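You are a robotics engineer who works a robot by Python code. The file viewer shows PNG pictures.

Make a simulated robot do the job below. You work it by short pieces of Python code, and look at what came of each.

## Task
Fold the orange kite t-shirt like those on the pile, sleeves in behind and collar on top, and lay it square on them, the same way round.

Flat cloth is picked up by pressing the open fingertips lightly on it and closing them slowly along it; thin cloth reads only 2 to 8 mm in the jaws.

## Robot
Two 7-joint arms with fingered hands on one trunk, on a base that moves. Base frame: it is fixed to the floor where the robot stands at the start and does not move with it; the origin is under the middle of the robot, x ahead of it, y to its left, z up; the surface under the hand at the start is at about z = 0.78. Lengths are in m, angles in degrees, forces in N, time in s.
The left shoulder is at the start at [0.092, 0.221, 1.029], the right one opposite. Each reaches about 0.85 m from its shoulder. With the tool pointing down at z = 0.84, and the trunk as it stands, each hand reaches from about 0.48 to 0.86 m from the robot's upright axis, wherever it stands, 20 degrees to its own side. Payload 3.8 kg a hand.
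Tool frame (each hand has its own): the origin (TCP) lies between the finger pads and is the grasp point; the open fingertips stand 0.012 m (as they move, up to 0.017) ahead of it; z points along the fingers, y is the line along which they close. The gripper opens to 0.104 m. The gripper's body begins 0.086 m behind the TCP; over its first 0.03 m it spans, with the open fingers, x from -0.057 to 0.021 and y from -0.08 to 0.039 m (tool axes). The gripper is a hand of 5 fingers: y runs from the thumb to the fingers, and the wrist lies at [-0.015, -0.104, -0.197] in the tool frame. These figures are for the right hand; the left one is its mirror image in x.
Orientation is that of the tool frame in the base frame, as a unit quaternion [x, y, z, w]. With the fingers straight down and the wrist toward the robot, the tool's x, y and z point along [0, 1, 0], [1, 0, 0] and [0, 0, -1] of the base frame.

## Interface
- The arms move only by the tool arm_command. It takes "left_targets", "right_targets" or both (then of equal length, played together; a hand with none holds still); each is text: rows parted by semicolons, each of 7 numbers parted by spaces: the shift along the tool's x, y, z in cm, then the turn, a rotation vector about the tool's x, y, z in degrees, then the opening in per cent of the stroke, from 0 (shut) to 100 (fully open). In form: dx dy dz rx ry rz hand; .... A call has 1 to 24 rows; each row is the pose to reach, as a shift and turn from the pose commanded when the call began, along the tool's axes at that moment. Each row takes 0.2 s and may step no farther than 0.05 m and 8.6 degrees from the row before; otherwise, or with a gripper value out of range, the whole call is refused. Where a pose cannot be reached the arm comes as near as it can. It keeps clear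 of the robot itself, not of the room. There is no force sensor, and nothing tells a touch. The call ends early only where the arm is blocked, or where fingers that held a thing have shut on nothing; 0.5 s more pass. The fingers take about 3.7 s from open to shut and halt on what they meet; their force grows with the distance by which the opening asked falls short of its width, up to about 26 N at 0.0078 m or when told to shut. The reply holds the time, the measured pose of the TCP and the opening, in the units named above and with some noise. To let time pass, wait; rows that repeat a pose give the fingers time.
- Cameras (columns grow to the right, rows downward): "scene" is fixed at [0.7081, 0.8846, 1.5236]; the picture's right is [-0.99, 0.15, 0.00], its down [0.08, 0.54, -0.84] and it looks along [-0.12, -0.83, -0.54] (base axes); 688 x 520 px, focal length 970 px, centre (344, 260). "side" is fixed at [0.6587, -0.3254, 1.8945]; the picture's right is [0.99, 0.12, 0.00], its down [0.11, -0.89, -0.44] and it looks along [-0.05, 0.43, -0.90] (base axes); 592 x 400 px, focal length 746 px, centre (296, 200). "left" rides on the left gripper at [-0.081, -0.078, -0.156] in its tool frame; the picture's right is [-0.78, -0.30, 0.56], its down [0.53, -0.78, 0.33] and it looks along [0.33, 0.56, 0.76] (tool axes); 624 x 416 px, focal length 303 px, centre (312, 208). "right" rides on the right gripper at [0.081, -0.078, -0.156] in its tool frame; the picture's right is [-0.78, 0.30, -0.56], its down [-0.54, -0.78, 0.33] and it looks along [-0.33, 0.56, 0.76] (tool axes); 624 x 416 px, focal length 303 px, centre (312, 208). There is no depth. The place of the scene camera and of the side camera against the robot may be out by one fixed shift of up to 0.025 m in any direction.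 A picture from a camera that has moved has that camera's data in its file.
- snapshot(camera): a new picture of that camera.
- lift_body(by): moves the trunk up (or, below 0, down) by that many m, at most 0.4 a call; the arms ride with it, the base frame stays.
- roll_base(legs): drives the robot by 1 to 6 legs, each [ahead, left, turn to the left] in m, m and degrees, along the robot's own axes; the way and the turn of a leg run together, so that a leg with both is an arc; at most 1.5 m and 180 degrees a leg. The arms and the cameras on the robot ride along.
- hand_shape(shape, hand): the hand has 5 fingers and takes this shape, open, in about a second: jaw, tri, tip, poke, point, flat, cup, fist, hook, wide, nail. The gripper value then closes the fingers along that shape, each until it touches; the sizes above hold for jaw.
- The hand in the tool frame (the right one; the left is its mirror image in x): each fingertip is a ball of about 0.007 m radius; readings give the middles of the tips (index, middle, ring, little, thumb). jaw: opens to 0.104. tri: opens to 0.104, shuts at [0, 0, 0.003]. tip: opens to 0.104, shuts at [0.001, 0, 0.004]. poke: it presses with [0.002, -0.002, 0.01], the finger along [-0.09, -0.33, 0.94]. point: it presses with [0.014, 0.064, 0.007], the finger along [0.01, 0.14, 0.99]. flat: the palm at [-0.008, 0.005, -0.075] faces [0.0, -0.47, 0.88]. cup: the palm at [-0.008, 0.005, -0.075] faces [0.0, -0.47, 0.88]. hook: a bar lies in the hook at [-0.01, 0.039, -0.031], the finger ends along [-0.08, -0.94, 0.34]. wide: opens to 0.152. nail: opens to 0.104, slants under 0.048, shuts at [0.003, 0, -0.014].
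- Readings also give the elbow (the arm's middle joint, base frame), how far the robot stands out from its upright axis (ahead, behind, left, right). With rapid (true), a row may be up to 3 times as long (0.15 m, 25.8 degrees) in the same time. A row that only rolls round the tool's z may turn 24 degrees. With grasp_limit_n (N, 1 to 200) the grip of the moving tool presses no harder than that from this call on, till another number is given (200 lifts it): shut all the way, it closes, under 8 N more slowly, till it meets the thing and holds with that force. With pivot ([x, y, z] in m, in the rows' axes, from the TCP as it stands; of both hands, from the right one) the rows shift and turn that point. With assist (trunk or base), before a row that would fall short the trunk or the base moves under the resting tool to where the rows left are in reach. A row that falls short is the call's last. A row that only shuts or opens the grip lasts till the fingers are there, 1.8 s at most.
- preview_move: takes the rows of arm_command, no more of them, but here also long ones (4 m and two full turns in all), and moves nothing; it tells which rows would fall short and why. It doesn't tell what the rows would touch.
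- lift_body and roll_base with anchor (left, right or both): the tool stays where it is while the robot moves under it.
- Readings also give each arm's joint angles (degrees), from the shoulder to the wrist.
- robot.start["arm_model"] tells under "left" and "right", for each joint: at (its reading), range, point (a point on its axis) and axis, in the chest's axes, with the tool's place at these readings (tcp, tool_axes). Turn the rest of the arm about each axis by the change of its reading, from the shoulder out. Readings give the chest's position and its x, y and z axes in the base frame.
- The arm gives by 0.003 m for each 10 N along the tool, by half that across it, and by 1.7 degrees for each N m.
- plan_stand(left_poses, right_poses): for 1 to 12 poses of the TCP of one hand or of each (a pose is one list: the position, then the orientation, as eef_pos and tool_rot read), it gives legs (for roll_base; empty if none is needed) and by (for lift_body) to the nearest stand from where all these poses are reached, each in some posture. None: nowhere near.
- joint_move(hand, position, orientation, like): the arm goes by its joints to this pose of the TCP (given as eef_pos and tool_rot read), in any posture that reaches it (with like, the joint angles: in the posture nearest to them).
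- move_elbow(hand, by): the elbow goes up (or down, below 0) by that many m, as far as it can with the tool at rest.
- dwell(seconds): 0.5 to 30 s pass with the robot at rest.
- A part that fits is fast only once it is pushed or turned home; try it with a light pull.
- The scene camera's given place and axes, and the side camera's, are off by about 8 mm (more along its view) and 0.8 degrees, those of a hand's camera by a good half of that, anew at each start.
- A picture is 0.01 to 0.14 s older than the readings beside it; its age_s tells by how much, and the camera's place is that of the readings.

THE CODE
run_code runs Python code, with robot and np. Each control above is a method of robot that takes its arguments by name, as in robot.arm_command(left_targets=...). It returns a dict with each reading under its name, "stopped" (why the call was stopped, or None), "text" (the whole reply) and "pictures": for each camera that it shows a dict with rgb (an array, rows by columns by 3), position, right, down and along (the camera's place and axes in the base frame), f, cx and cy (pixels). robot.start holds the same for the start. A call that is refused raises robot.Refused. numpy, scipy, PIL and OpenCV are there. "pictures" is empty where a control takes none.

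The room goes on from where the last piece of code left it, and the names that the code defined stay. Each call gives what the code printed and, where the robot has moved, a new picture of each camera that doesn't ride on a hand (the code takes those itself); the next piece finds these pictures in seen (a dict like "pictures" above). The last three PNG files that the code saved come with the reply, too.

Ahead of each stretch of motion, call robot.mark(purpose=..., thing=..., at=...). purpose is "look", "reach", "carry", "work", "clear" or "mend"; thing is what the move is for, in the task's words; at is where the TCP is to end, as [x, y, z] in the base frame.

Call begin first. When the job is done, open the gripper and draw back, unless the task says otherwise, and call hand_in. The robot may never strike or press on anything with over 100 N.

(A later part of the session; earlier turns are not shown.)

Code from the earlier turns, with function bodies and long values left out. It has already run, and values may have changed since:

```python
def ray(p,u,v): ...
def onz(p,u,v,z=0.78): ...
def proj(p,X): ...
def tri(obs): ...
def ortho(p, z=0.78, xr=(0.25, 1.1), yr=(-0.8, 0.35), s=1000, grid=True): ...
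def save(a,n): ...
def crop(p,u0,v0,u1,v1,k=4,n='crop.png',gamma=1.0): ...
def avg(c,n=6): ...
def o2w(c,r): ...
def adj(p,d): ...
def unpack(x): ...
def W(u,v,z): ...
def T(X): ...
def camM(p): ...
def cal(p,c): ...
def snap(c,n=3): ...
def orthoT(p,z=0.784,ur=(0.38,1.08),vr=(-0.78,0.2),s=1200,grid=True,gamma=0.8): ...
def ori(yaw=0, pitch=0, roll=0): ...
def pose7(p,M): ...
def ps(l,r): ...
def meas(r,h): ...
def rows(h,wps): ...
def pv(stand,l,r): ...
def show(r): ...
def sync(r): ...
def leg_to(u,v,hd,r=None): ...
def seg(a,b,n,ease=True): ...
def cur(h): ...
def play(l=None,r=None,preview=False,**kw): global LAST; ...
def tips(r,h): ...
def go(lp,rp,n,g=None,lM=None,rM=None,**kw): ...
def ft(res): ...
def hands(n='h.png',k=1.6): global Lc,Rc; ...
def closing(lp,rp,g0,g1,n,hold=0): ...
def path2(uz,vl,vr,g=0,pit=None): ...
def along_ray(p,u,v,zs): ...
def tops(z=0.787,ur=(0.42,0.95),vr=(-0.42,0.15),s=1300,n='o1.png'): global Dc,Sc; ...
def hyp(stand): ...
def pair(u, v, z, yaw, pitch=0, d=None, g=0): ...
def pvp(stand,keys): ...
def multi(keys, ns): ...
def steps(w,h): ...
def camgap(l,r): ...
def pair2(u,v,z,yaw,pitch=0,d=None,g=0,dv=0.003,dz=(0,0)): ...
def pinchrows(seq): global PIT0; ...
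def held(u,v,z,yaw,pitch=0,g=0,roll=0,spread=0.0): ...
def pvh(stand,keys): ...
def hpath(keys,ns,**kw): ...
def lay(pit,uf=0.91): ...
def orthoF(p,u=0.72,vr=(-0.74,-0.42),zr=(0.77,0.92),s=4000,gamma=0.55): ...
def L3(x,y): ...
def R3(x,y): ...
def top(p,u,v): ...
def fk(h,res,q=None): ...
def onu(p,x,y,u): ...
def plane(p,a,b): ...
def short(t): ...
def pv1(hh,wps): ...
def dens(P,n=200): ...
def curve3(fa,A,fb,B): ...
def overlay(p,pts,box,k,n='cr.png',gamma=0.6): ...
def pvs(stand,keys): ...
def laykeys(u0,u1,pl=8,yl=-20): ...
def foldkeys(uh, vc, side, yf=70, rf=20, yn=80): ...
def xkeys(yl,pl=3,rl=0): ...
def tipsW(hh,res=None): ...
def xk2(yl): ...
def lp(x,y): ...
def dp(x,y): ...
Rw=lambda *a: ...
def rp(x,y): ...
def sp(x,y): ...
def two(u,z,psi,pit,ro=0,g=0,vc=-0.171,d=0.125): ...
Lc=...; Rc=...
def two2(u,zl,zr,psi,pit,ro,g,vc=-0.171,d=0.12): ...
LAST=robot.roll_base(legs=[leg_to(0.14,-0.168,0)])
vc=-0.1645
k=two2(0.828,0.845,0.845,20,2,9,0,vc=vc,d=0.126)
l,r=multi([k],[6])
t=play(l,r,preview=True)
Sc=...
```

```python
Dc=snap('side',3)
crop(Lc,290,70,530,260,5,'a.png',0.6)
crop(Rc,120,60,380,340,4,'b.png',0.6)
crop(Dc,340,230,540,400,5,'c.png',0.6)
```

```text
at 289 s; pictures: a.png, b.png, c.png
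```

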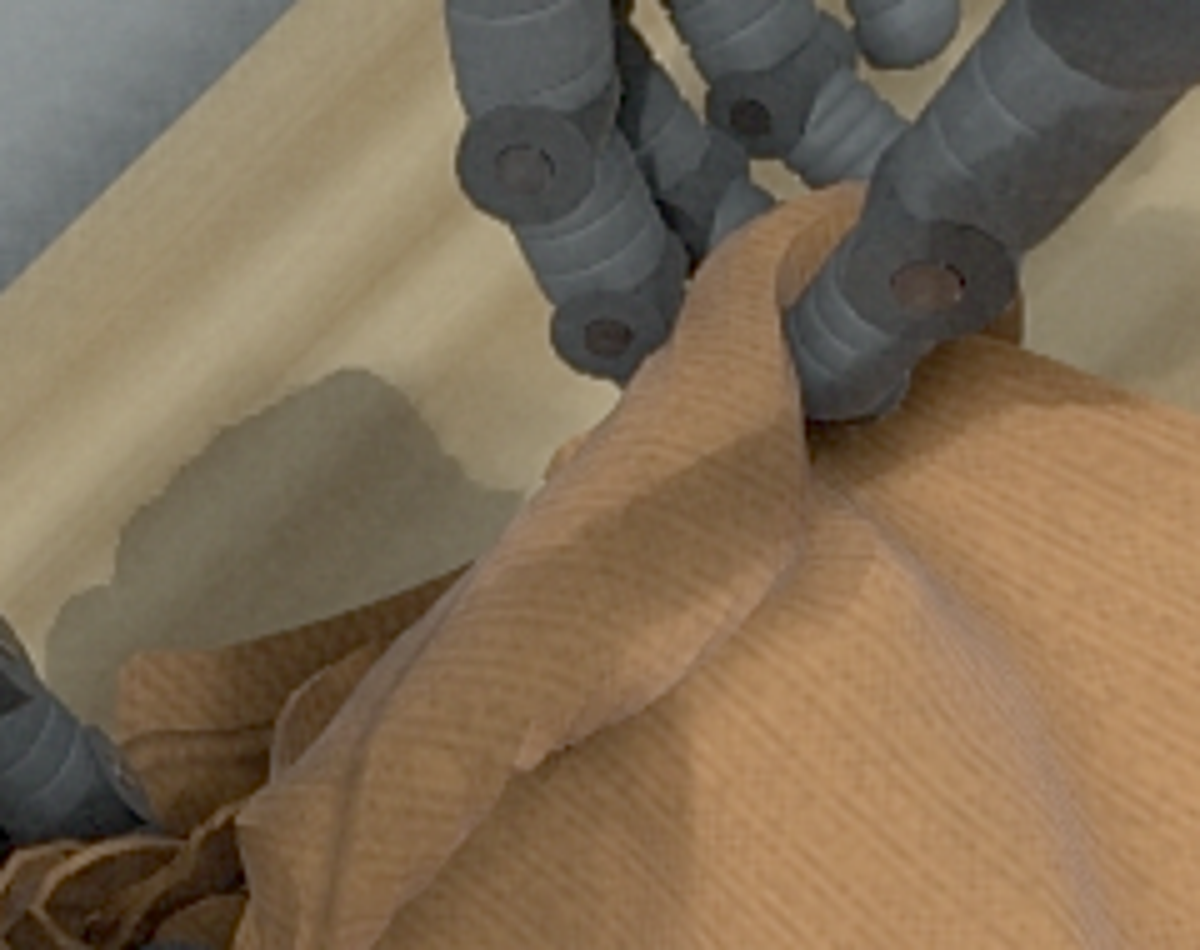

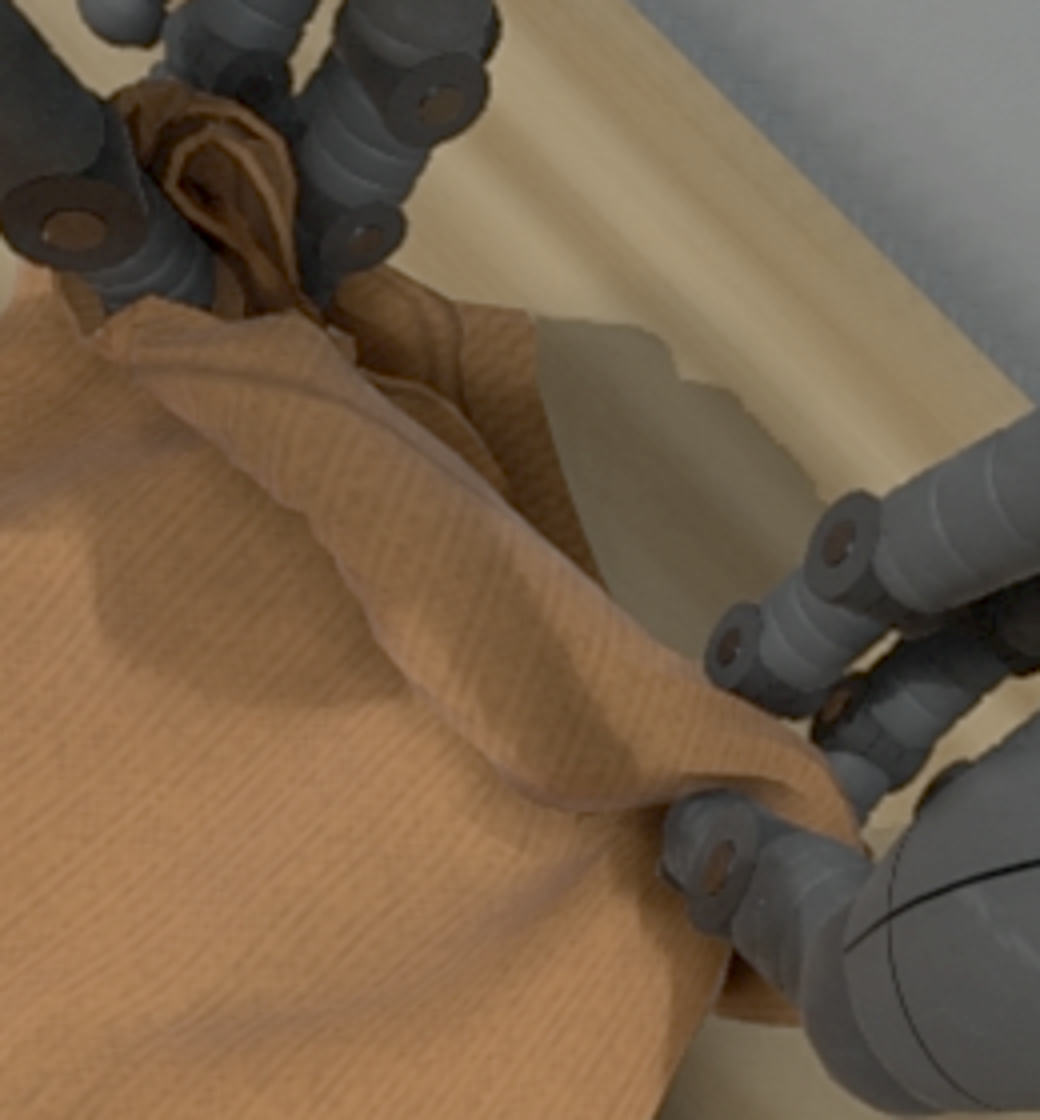

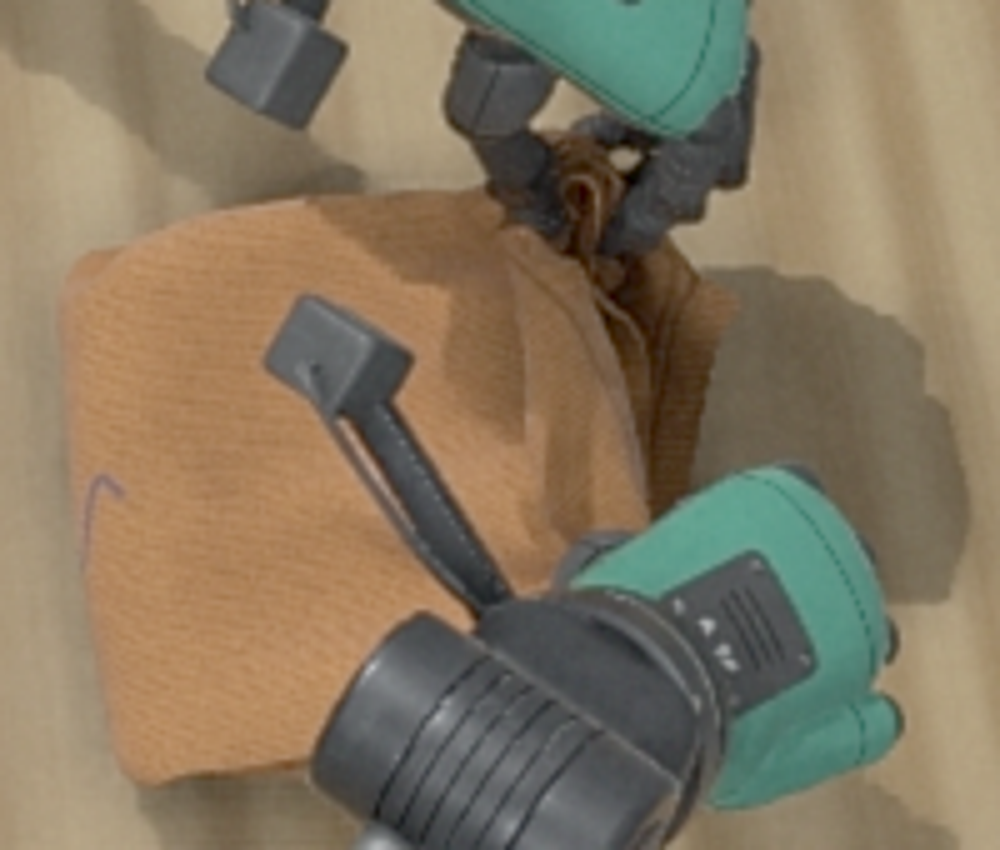

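```python
for z in (0.785,0.80,0.815,0.83,0.84):
    print(z, np.round(proj(Lc,W(0.866,-0.212,z)),0), np.round(T(onz(Lc,401,162,z)),3))
print('left collar tip', tri([(Lc,290+122/5,70+660/5),(Rc,120+535/4,60+315/4)]))
```

```text
0.785 [410. 163.] [ 0.874 -0.208  0.785]
0.8 [407. 153.] [ 0.864 -0.203  0.8  ]
0.815 [403. 142.] [ 0.854 -0.197  0.815]
0.83 [399. 130.] [ 0.845 -0.192  0.83 ]
0.84 [396. 121.] [ 0.838 -0.188  0.84 ]
left collar tip (array([0.89818409, 0.06861396, 0.81254596]), [array([-1.2, -1.2]), array([-1.2,  1.2])])
at 289 s; pictures: none, as the robot has not moved
```

```python
o=[(Lc,290+122/5,70+660/5),(Rc,120+535/4,60+315/4),(Dc,487.6,289),(Sc,54.5,398.7)]
for s in ([0,1],[2,3],[0,1,2,3],[0,3],[1,3]):
    X,e=tri([o[i] for i in s]); print(s,np.round(T(X),4),e)
crop(Sc,20,300,180,450,7,'a.png',0.5)
crop(Rc,240,250,380,380,7,'b.png',0.5)
```

```text
[0, 1] [ 0.8915 -0.129   0.8125] [array([-1.2, -1.2]), array([-1.2,  1.2])]
[2, 3] [ 0.878  -0.126   0.8354] [array([-0.7, -0. ]), array([-1., -0.])]
[0, 1, 2, 3] [ 0.878  -0.1298  0.8308] [array([-1. , -3.5]), array([-5.8, -5.3]), array([-0.8,  3.5]), array([-0.9,  1. ])]
[0, 3] [ 0.8761 -0.1291  0.8312] [array([-0.6, -1.7]), array([1.1, 0.8])]
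[1, 3] [ 0.8781 -0.1347  0.8291] [array([-1.7,  0.7]), array([-1.3, -0.6])]
at 289 s; pictures: a.png, b.png
```

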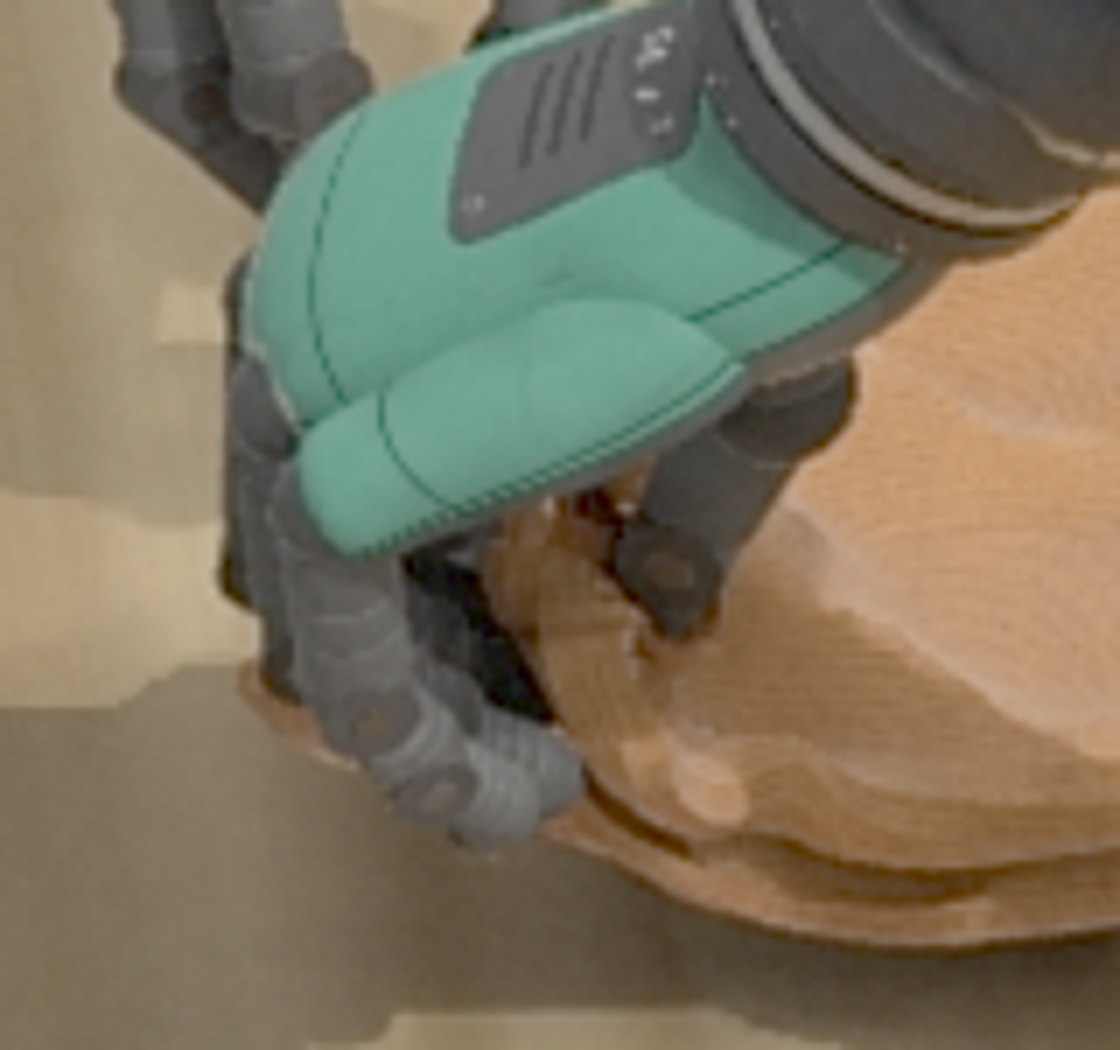

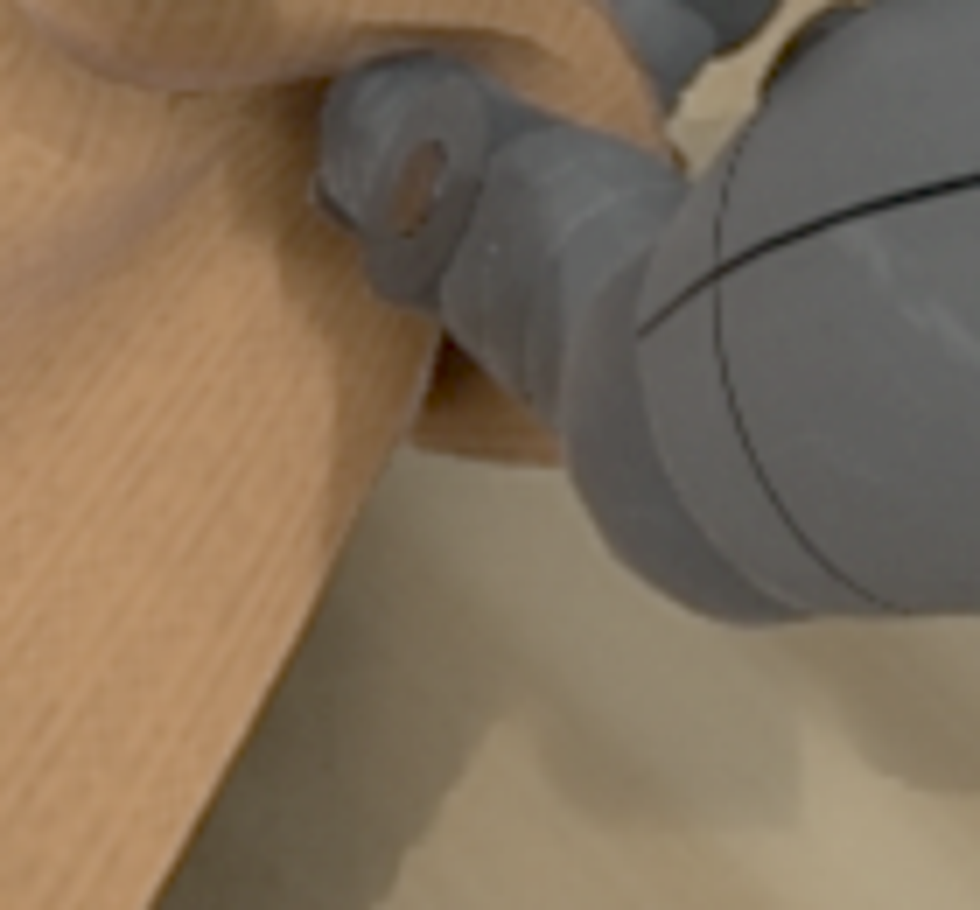

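```python
def fakecam(p0,pos,M,h='left'):
    s=-1 if h=='left' else 1
    q=dict(p0); pc,Mc=meas(LAST,h)
    for k_ in ('right','down','along'): q[k_]=M@(Mc.T@np.array(p0[k_]))
    q['position']=pos+M@(Mc.T@(np.array(p0['position'])-pc))
    return q
Lb=fakecam(Lc,W(0.8367,-0.1021,0.7933),ori(-20,-1,9))
for z in (0.785,0.79,0.795):
    X=onz(Lb,623/1.6,237/1.6,z); print(z,np.round(T(X),4),np.round(proj(Lc,X)), 'if lifted',np.round(proj(Lc,X+W(0.8272,-0.1019,0.8463)-W(0.8367,-0.1021,0.7933))))
X=onz(Lb,497/1.6,335/1.6,0.787); print('left tip before',np.round(T(X),4))
```

```text
0.785 [ 0.8619 -0.1917  0.785 ] [397. 182.] if lifted [390. 151.]
0.79 [ 0.8587 -0.1899  0.79  ] [397. 182.] if lifted [390. 150.]
0.795 [ 0.8554 -0.1881  0.795 ] [397. 183.] if lifted [390. 150.]
left tip before [ 0.8726 -0.1225  0.787 ]
at 289 s; pictures: none, as the robot has not moved
```

```python
robot.mark(purpose='carry',thing='folded orange kite t-shirt',at=[float(x) for x in W(0.785,vc,0.905)])
l,r=multi([two2(0.812,0.878,0.878,20,6,9,0,vc=vc,d=0.126),two2(0.785,0.905,0.905,20,10,9,0,vc=vc,d=0.126)],[3,3])
print(camgap(l,r))
t=play(l,r,preview=True)
if 'every row' in t:
    res=play(l,r); ft(res)
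    hands(); Sc=snap('scene',3); crop(Sc,20,250,280,460,4,'sc.png',0.7); Dc=snap('side',3); crop(Dc,330,210,540,400,5,'c.png',0.6)
```

```text
0.08140521138322744
every row is in reach
t 290.6 stop None | base [0.178, -0.1322, 12.5]
 left T[ 0.7843 -0.1013  0.9048] cmdz 0.9050 open 0.0063
 right T[ 0.7847 -0.2278  0.9058] cmdz 0.9050 open 0.0032
left [[-0.002, 0.0133, 0.0043], [0.0112, 0.0112, 0.004], [0.0281, 0.005, 0.0012], [0.0435, 0.0075, -0.0124], [-0.0022, -0.0044, -0.0001]] tipz [0.9032 0.9011 0.9002 0.9115 0.9045]
right [[0.0119, 0.0124, 0.0043], [-0.01, 0.0085, 0.0044], [-0.027, 0.0025, -0.0001], [-0.0425, 0.0051, -0.0118], [0.005, -0.0034, 0.0014]] tipz [0.9056 0.9014 0.9021 0.9116 0.9046]
at 292 s; pictures: scene, side, h.png, sc.png, c.png
```

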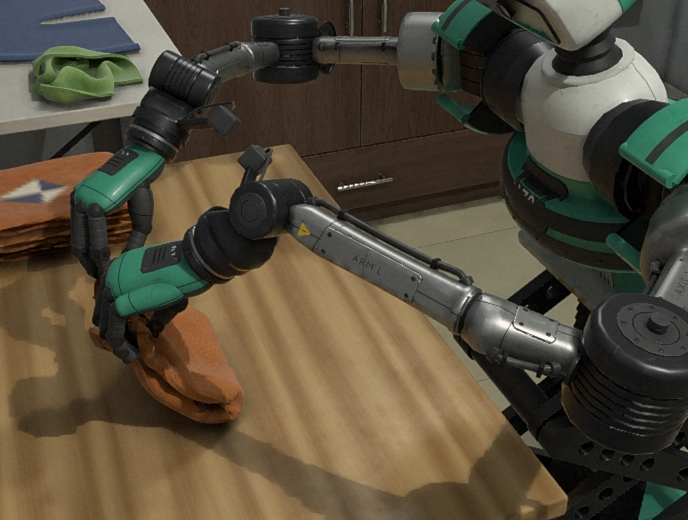

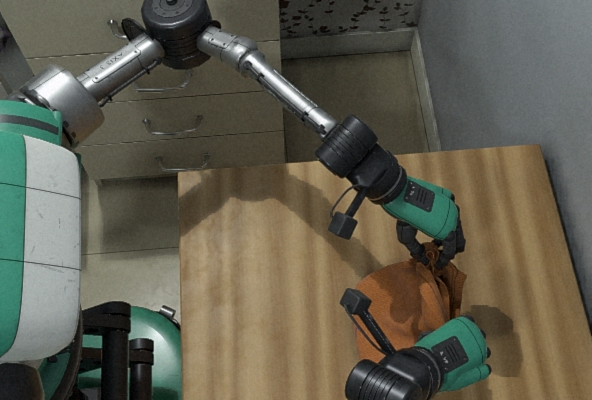

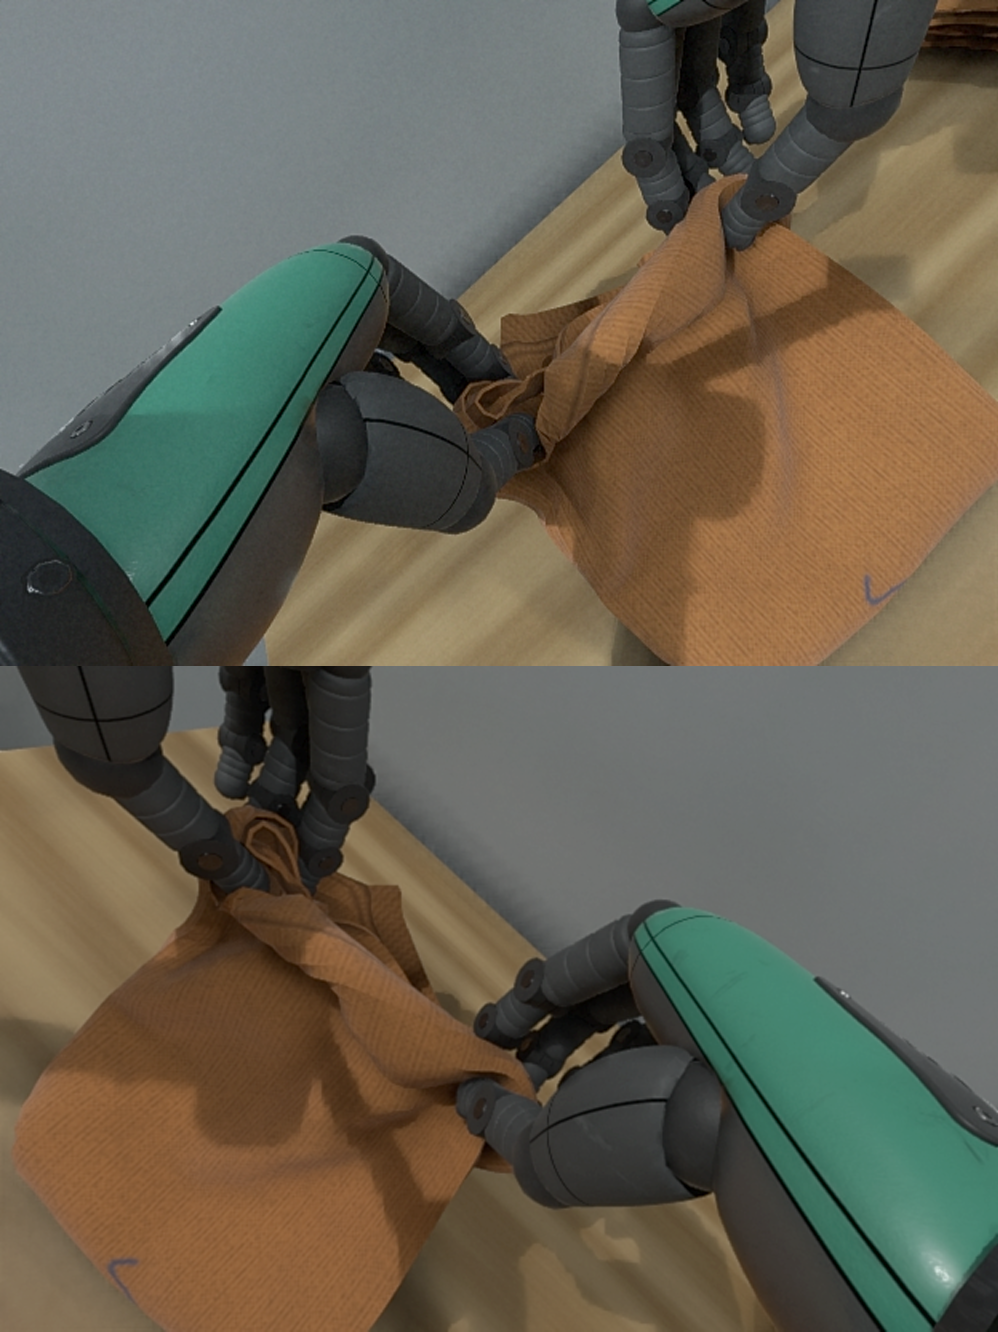

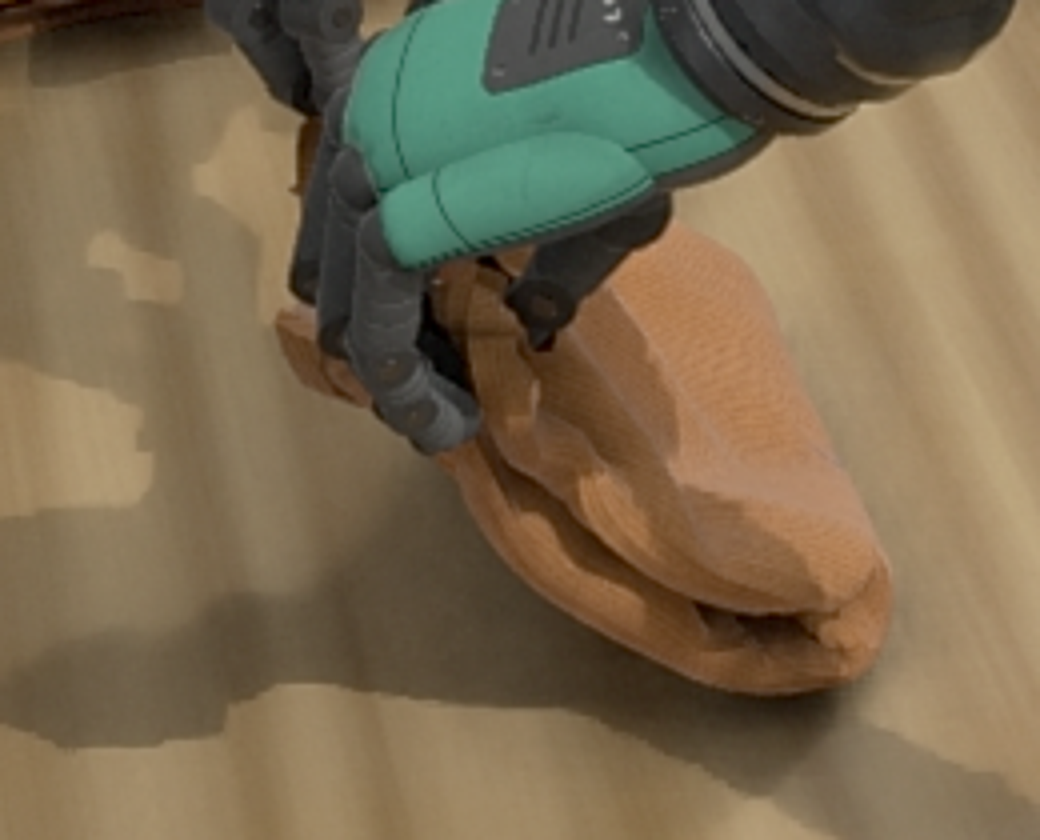

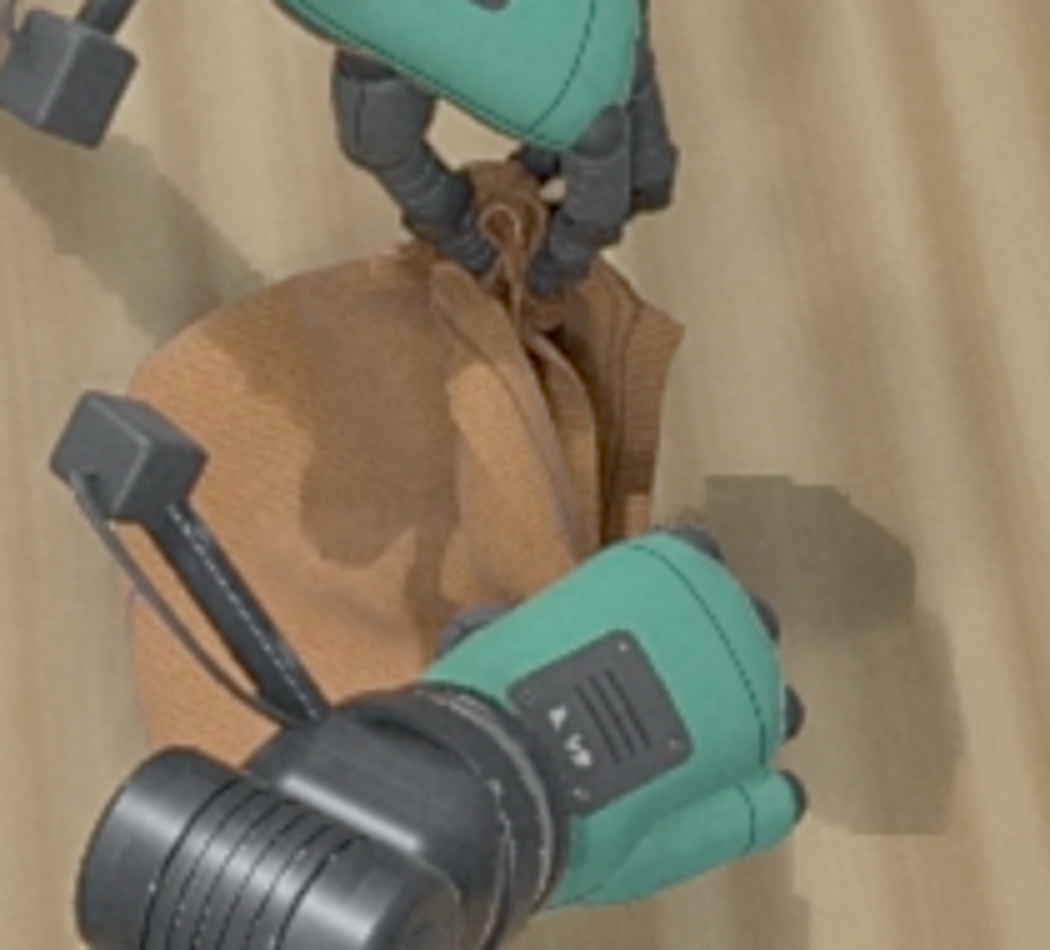

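```python
def pair(u,z,vc,d,pl,pr,g=0,dzr=0):
    return ((W(u,vc+d/2,z),ori(*pl),g),(W(u,vc-d/2,z+dzr),ori(*pr),g))
def boxd(X):
    u,v,z=T(X); du=max(0.53-u,0); dv=max(v+0.742,0); dz=max(z-0.885,0.86-z,0); return np.sqrt(du*du+dv*dv+dz*dz)
def clr(p):
    P,M=p[:2]
    body=[(-0.058,y,z) for y in(-0.04,0,0.035) for z in(-0.129,-0.09,-0.05,-0.01)]
    a=min(boxd(P+M@np.array(b)) for b in body); w=P+M@np.array([-0.015,-0.104,-0.197])
    return round(a,3),round(boxd(w)-0.05,3),np.round(T(w),3)
vp=-0.581
for pl,pr in [((-20,10,9),(20,10,-9)),((-24,20,10),(14,20,-5)),((-24,35,10),(10,35,-4)),((-24,48,10),(8,48,-2)),((-22,55,10),(6,55,-2)),((-20,55,14),(6,45,-2))]:
    k=pair(0.75,0.853,vp,0.126,pl,pr)
    print(pl,pr,round(camgap([k[0]],[k[1]]),3),clr(k[1]),'x-axis L',np.round(T(k[0][1][:,0]),2),'R',np.round(T(k[1][1][:,0]),2))
```

```text
(-20, 10, 9) (20, 10, -9) 0.094 (np.float64(0.021), np.float64(0.09), array([ 0.638, -0.733,  1.024])) x-axis L [ 0.36  0.92 -0.15] R [-0.36  0.92  0.15]
(-24, 20, 10) (14, 20, -5) 0.097 (np.float64(0.025), np.float64(0.069), array([ 0.598, -0.715,  1.001])) x-axis L [ 0.45  0.88 -0.16] R [-0.27  0.96  0.08]
(-24, 35, 10) (10, 35, -4) 0.101 (np.float64(0.026), np.float64(0.027), array([ 0.561, -0.707,  0.953])) x-axis L [ 0.49  0.86 -0.14] R [-0.21  0.98  0.06]
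(-24, 48, 10) (8, 48, -2) 0.099 (np.float64(0.025), np.float64(0.001), array([ 0.54 , -0.696,  0.907])) x-axis L [ 0.52  0.85 -0.12] R [-0.16  0.99  0.02]
(-22, 55, 10) (6, 55, -2) 0.089 (np.float64(0.024), np.float64(0.003), array([ 0.533, -0.689,  0.88 ])) x-axis L [ 0.5   0.86 -0.1 ] R [-0.13  0.99  0.02]
(-20, 55, 14) (6, 45, -2) 0.097 (np.float64(0.028), np.float64(0.013), array([ 0.541, -0.688,  0.918])) x-axis L [ 0.52  0.84 -0.14] R [-0.13  0.99  0.02]
at 292 s; pictures: none, as the robot has not moved
```

```python
keys=[pair(0.88,1.04,vp,0.126,(-20,18,9),(12,18,-5)),
      pair(0.915,0.995,vp,0.126,(-20,22,9),(10,22,-4)),
      pair(0.87,0.975,vp,0.126,(-20,30,9),(8,30,-3)),
      pair(0.80,0.925,vp,0.126,(-20,40,9),(5,40,-1)),
      pair(0.75,0.853,vp,0.126,(-20,50,9),(3,48,0)),
      pair(0.70,0.87,vp,0.126,(-20,40,9),(3,40,0))]
for k in keys: print(round(camgap([k[0]],[k[1]]),3),clr(k[1]))
pvs((0.15,-0.575,0),keys)
pvs((0.15,-0.56,0),keys)
```

```text
0.077 (np.float64(0.151), np.float64(0.26), array([ 0.731, -0.709,  1.193]))
0.074 (np.float64(0.106), np.float64(0.205), array([ 0.753, -0.702,  1.137]))
0.074 (np.float64(0.084), np.float64(0.163), array([ 0.687, -0.695,  1.093]))
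0.068 (np.float64(0.043), np.float64(0.088), array([ 0.596, -0.68 ,  1.009]))
0.064 (np.float64(0.035), np.float64(0.025), array([ 0.535, -0.67 ,  0.908]))
0.06 (np.float64(0.037), np.float64(0.056), array([ 0.495, -0.67 ,  0.954]))
(0.15, -0.575, 0) every row is in reach
(0.15, -0.56, 0) every row is in reach
at 295 s; pictures: scene, side
```

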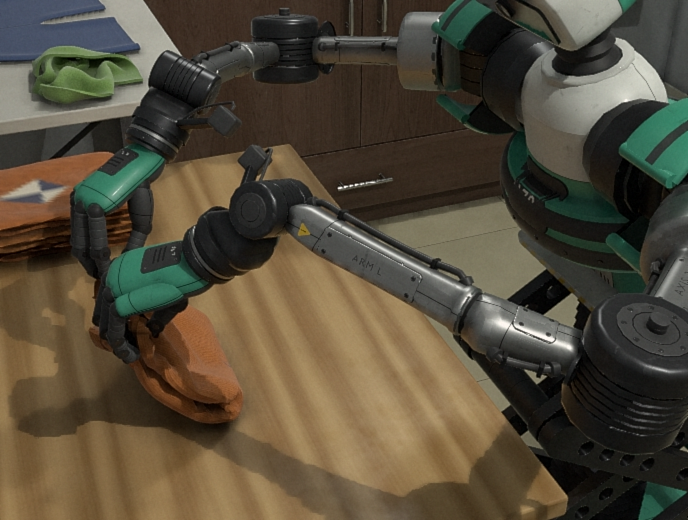

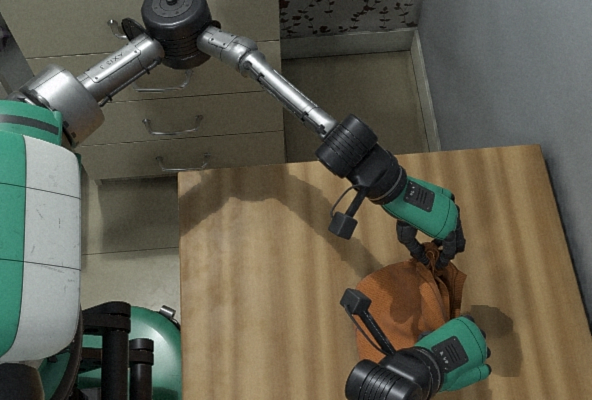

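```python
robot.mark(purpose='carry',thing='folded orange kite t-shirt',at=[float(x) for x in W(0.83,vc,1.05)])
l,r=multi([pair(0.765,0.95,vc,0.126,(-20,13,9),(18,13,-8)),pair(0.775,1.005,vc,0.126,(-20,16,9),(15,16,-6)),pair(0.83,1.05,vc,0.126,(-20,18,9),(12,18,-5))],[4,4,6])
print(camgap(l,r))
t=play(l,r,preview=True)
if 'every row' in t:
    res=play(l,r)
    hands(); Sc=snap('scene',3); crop(Sc,0,130,260,380,4,'sc.png',0.7); Dc=snap('side',3); crop(Dc,360,170,580,380,5,'c.png',0.6)
```

```text
0.07710496086722159
every row is in reach
t 298.0 stop None | base [0.178, -0.1322, 12.5]
 left T[ 0.8291 -0.1008  1.0501] cmdz 1.0500 open 0.0063
 right T[ 0.8295 -0.228   1.0507] cmdz 1.0500 open 0.0032
at 299 s; pictures: scene, side, h.png, sc.png, c.png
```

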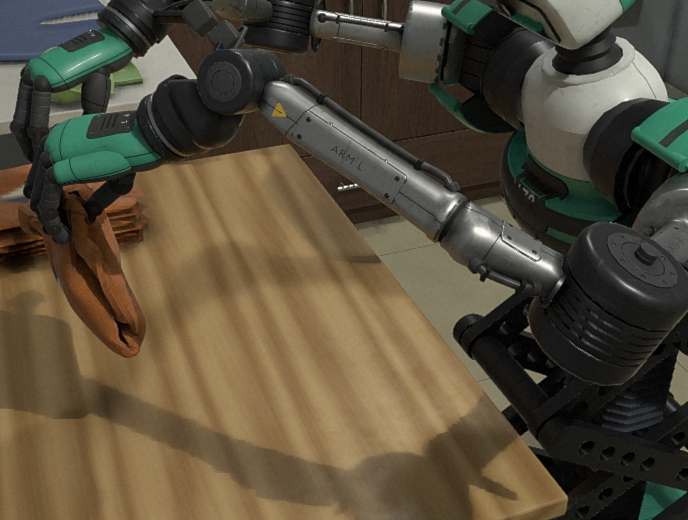

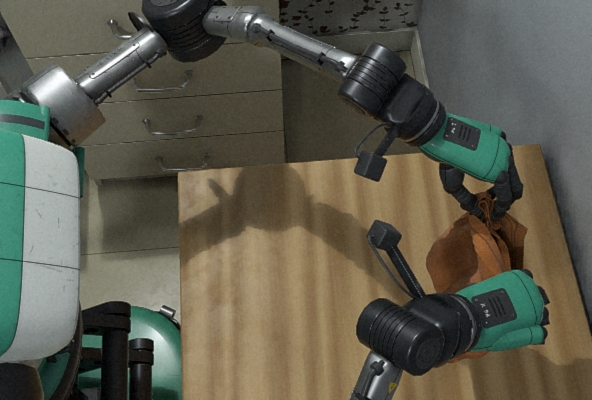

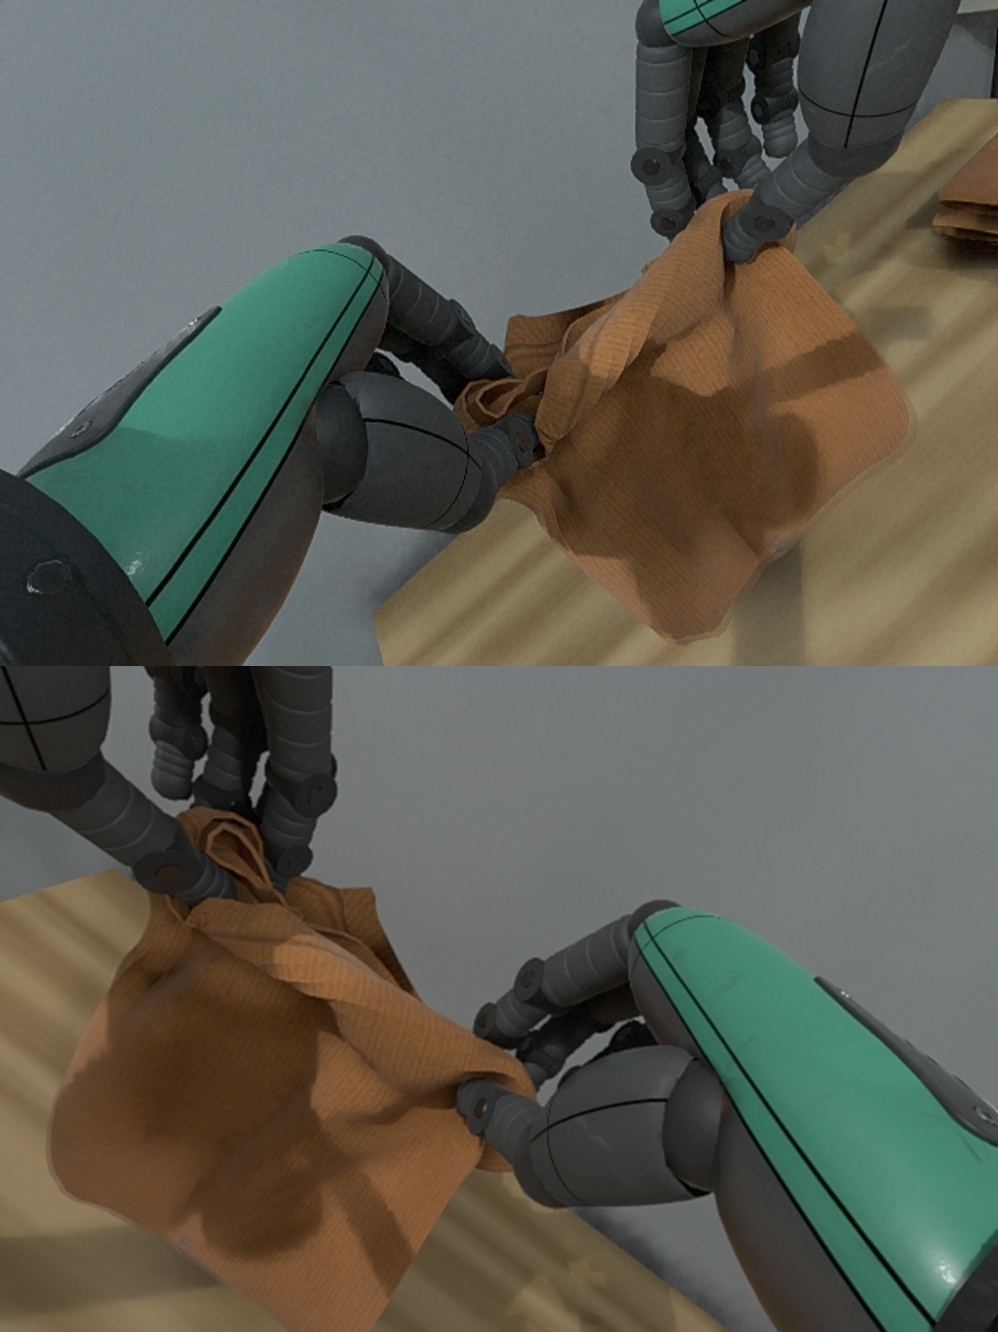

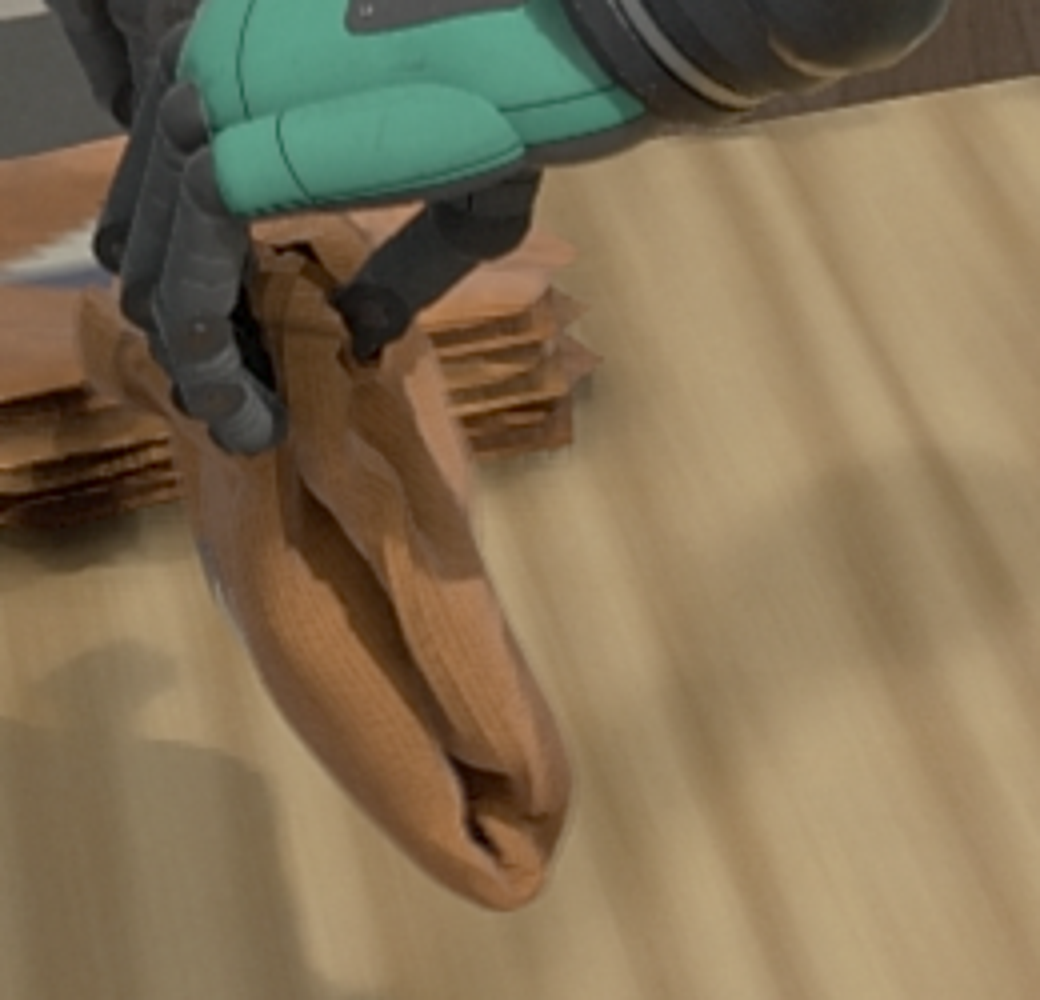

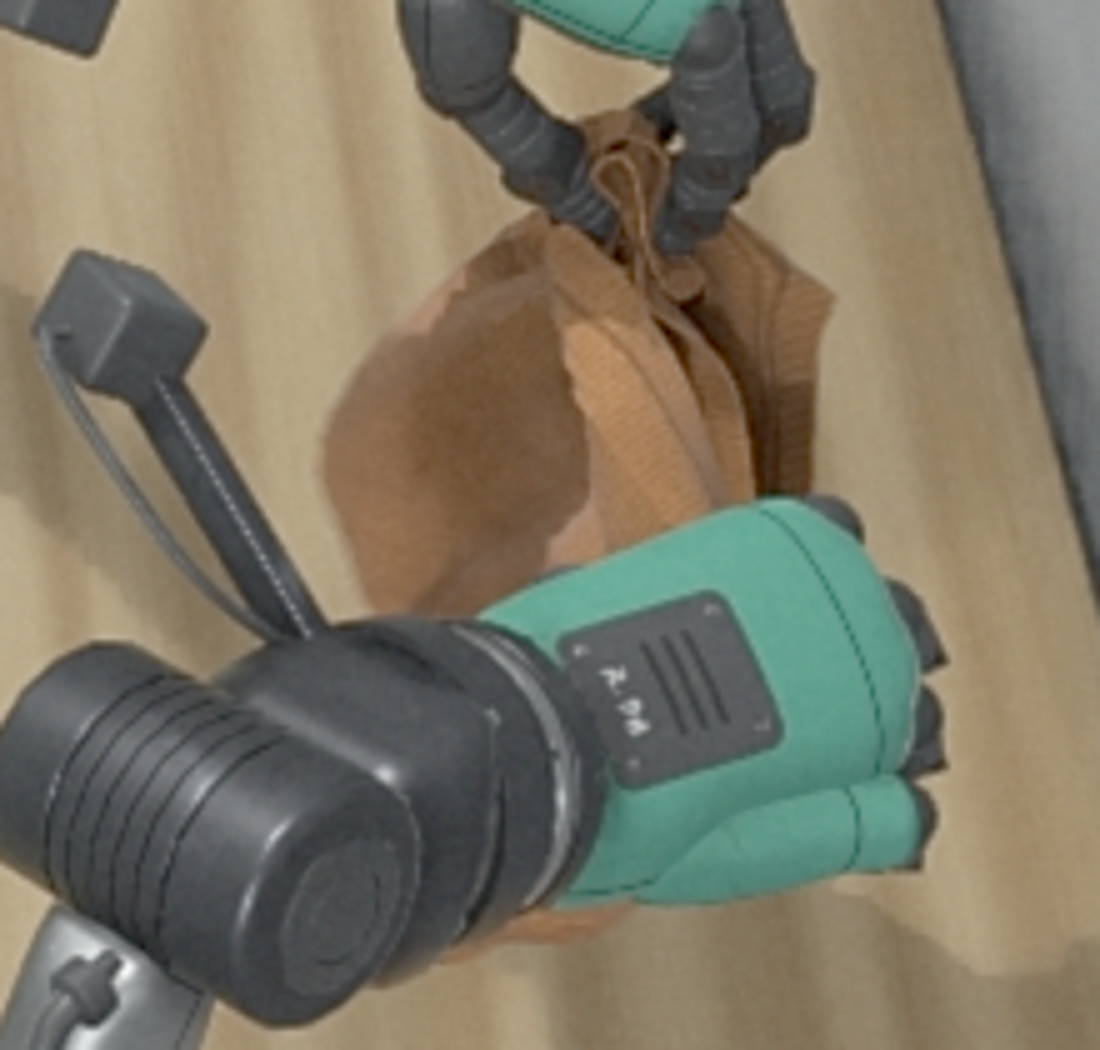

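```python
o=[(Sc,126,355),(Lc,428,399),(Rc,38,326)]
for s in ([0,1],[0,2],[0,1,2]):
    X,e=tri([o[i] for i in s]); print(s,np.round(T(X),4),e)
zb=T(X)[2]
print('right corner',np.round(T(onz(Lc,569,268,zb+0.003)),4),'mid',np.round(T(onz(Lc,488,346,zb+0.005)),4), np.round(T(onz(Rc,115,361,zb+0.005)),4))
print(leg_to(0.147,-0.575,0))
```

```text
[0, 1] [ 0.7938 -0.0958  0.8889] [array([8.5, 1.7]), array([ -5.3, -11.3])]
[0, 2] [ 0.7886 -0.1096  0.8783] [array([12. ,  0.9]), array([ 18.5, -11. ])]
[0, 1, 2] [ 0.7885 -0.1021  0.881 ] [array([13.4,  3. ]), array([ 7.2, -8.3]), array([ 10.3, -17.8])]
right corner [ 0.7841 -0.2605  0.884 ] mid [ 0.7836 -0.1607  0.886 ] [ 0.7831 -0.1682  0.886 ]
[0.002480661509140866, -0.4071523490275797, 0.10000000000000014]
at 299 s; pictures: none, as the robot has not moved
```

```python
robot.mark(purpose='carry',thing='folded orange kite t-shirt to the pile',at=[float(x) for x in W(0.83,-0.575,1.05)])
LAST=robot.roll_base(legs=[leg_to(0.146,-0.572,0)]); sync(LAST); show(LAST); print(LAST['stopped'])
hands(); Sc=snap('scene',3); crop(Sc,0,40,260,290,4,'sc.png',0.7)
```

```text
t 302.4 stop None | base [0.2689, -0.5298, 11.7]
 left T[ 0.828  -0.5151  1.0502] cmdz 1.0502 open 0.0063
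 right T[ 0.8268 -0.6419  1.0504] cmdz 1.0504 open 0.0032
None
at 302 s; pictures: scene, side, h.png, sc.png
```

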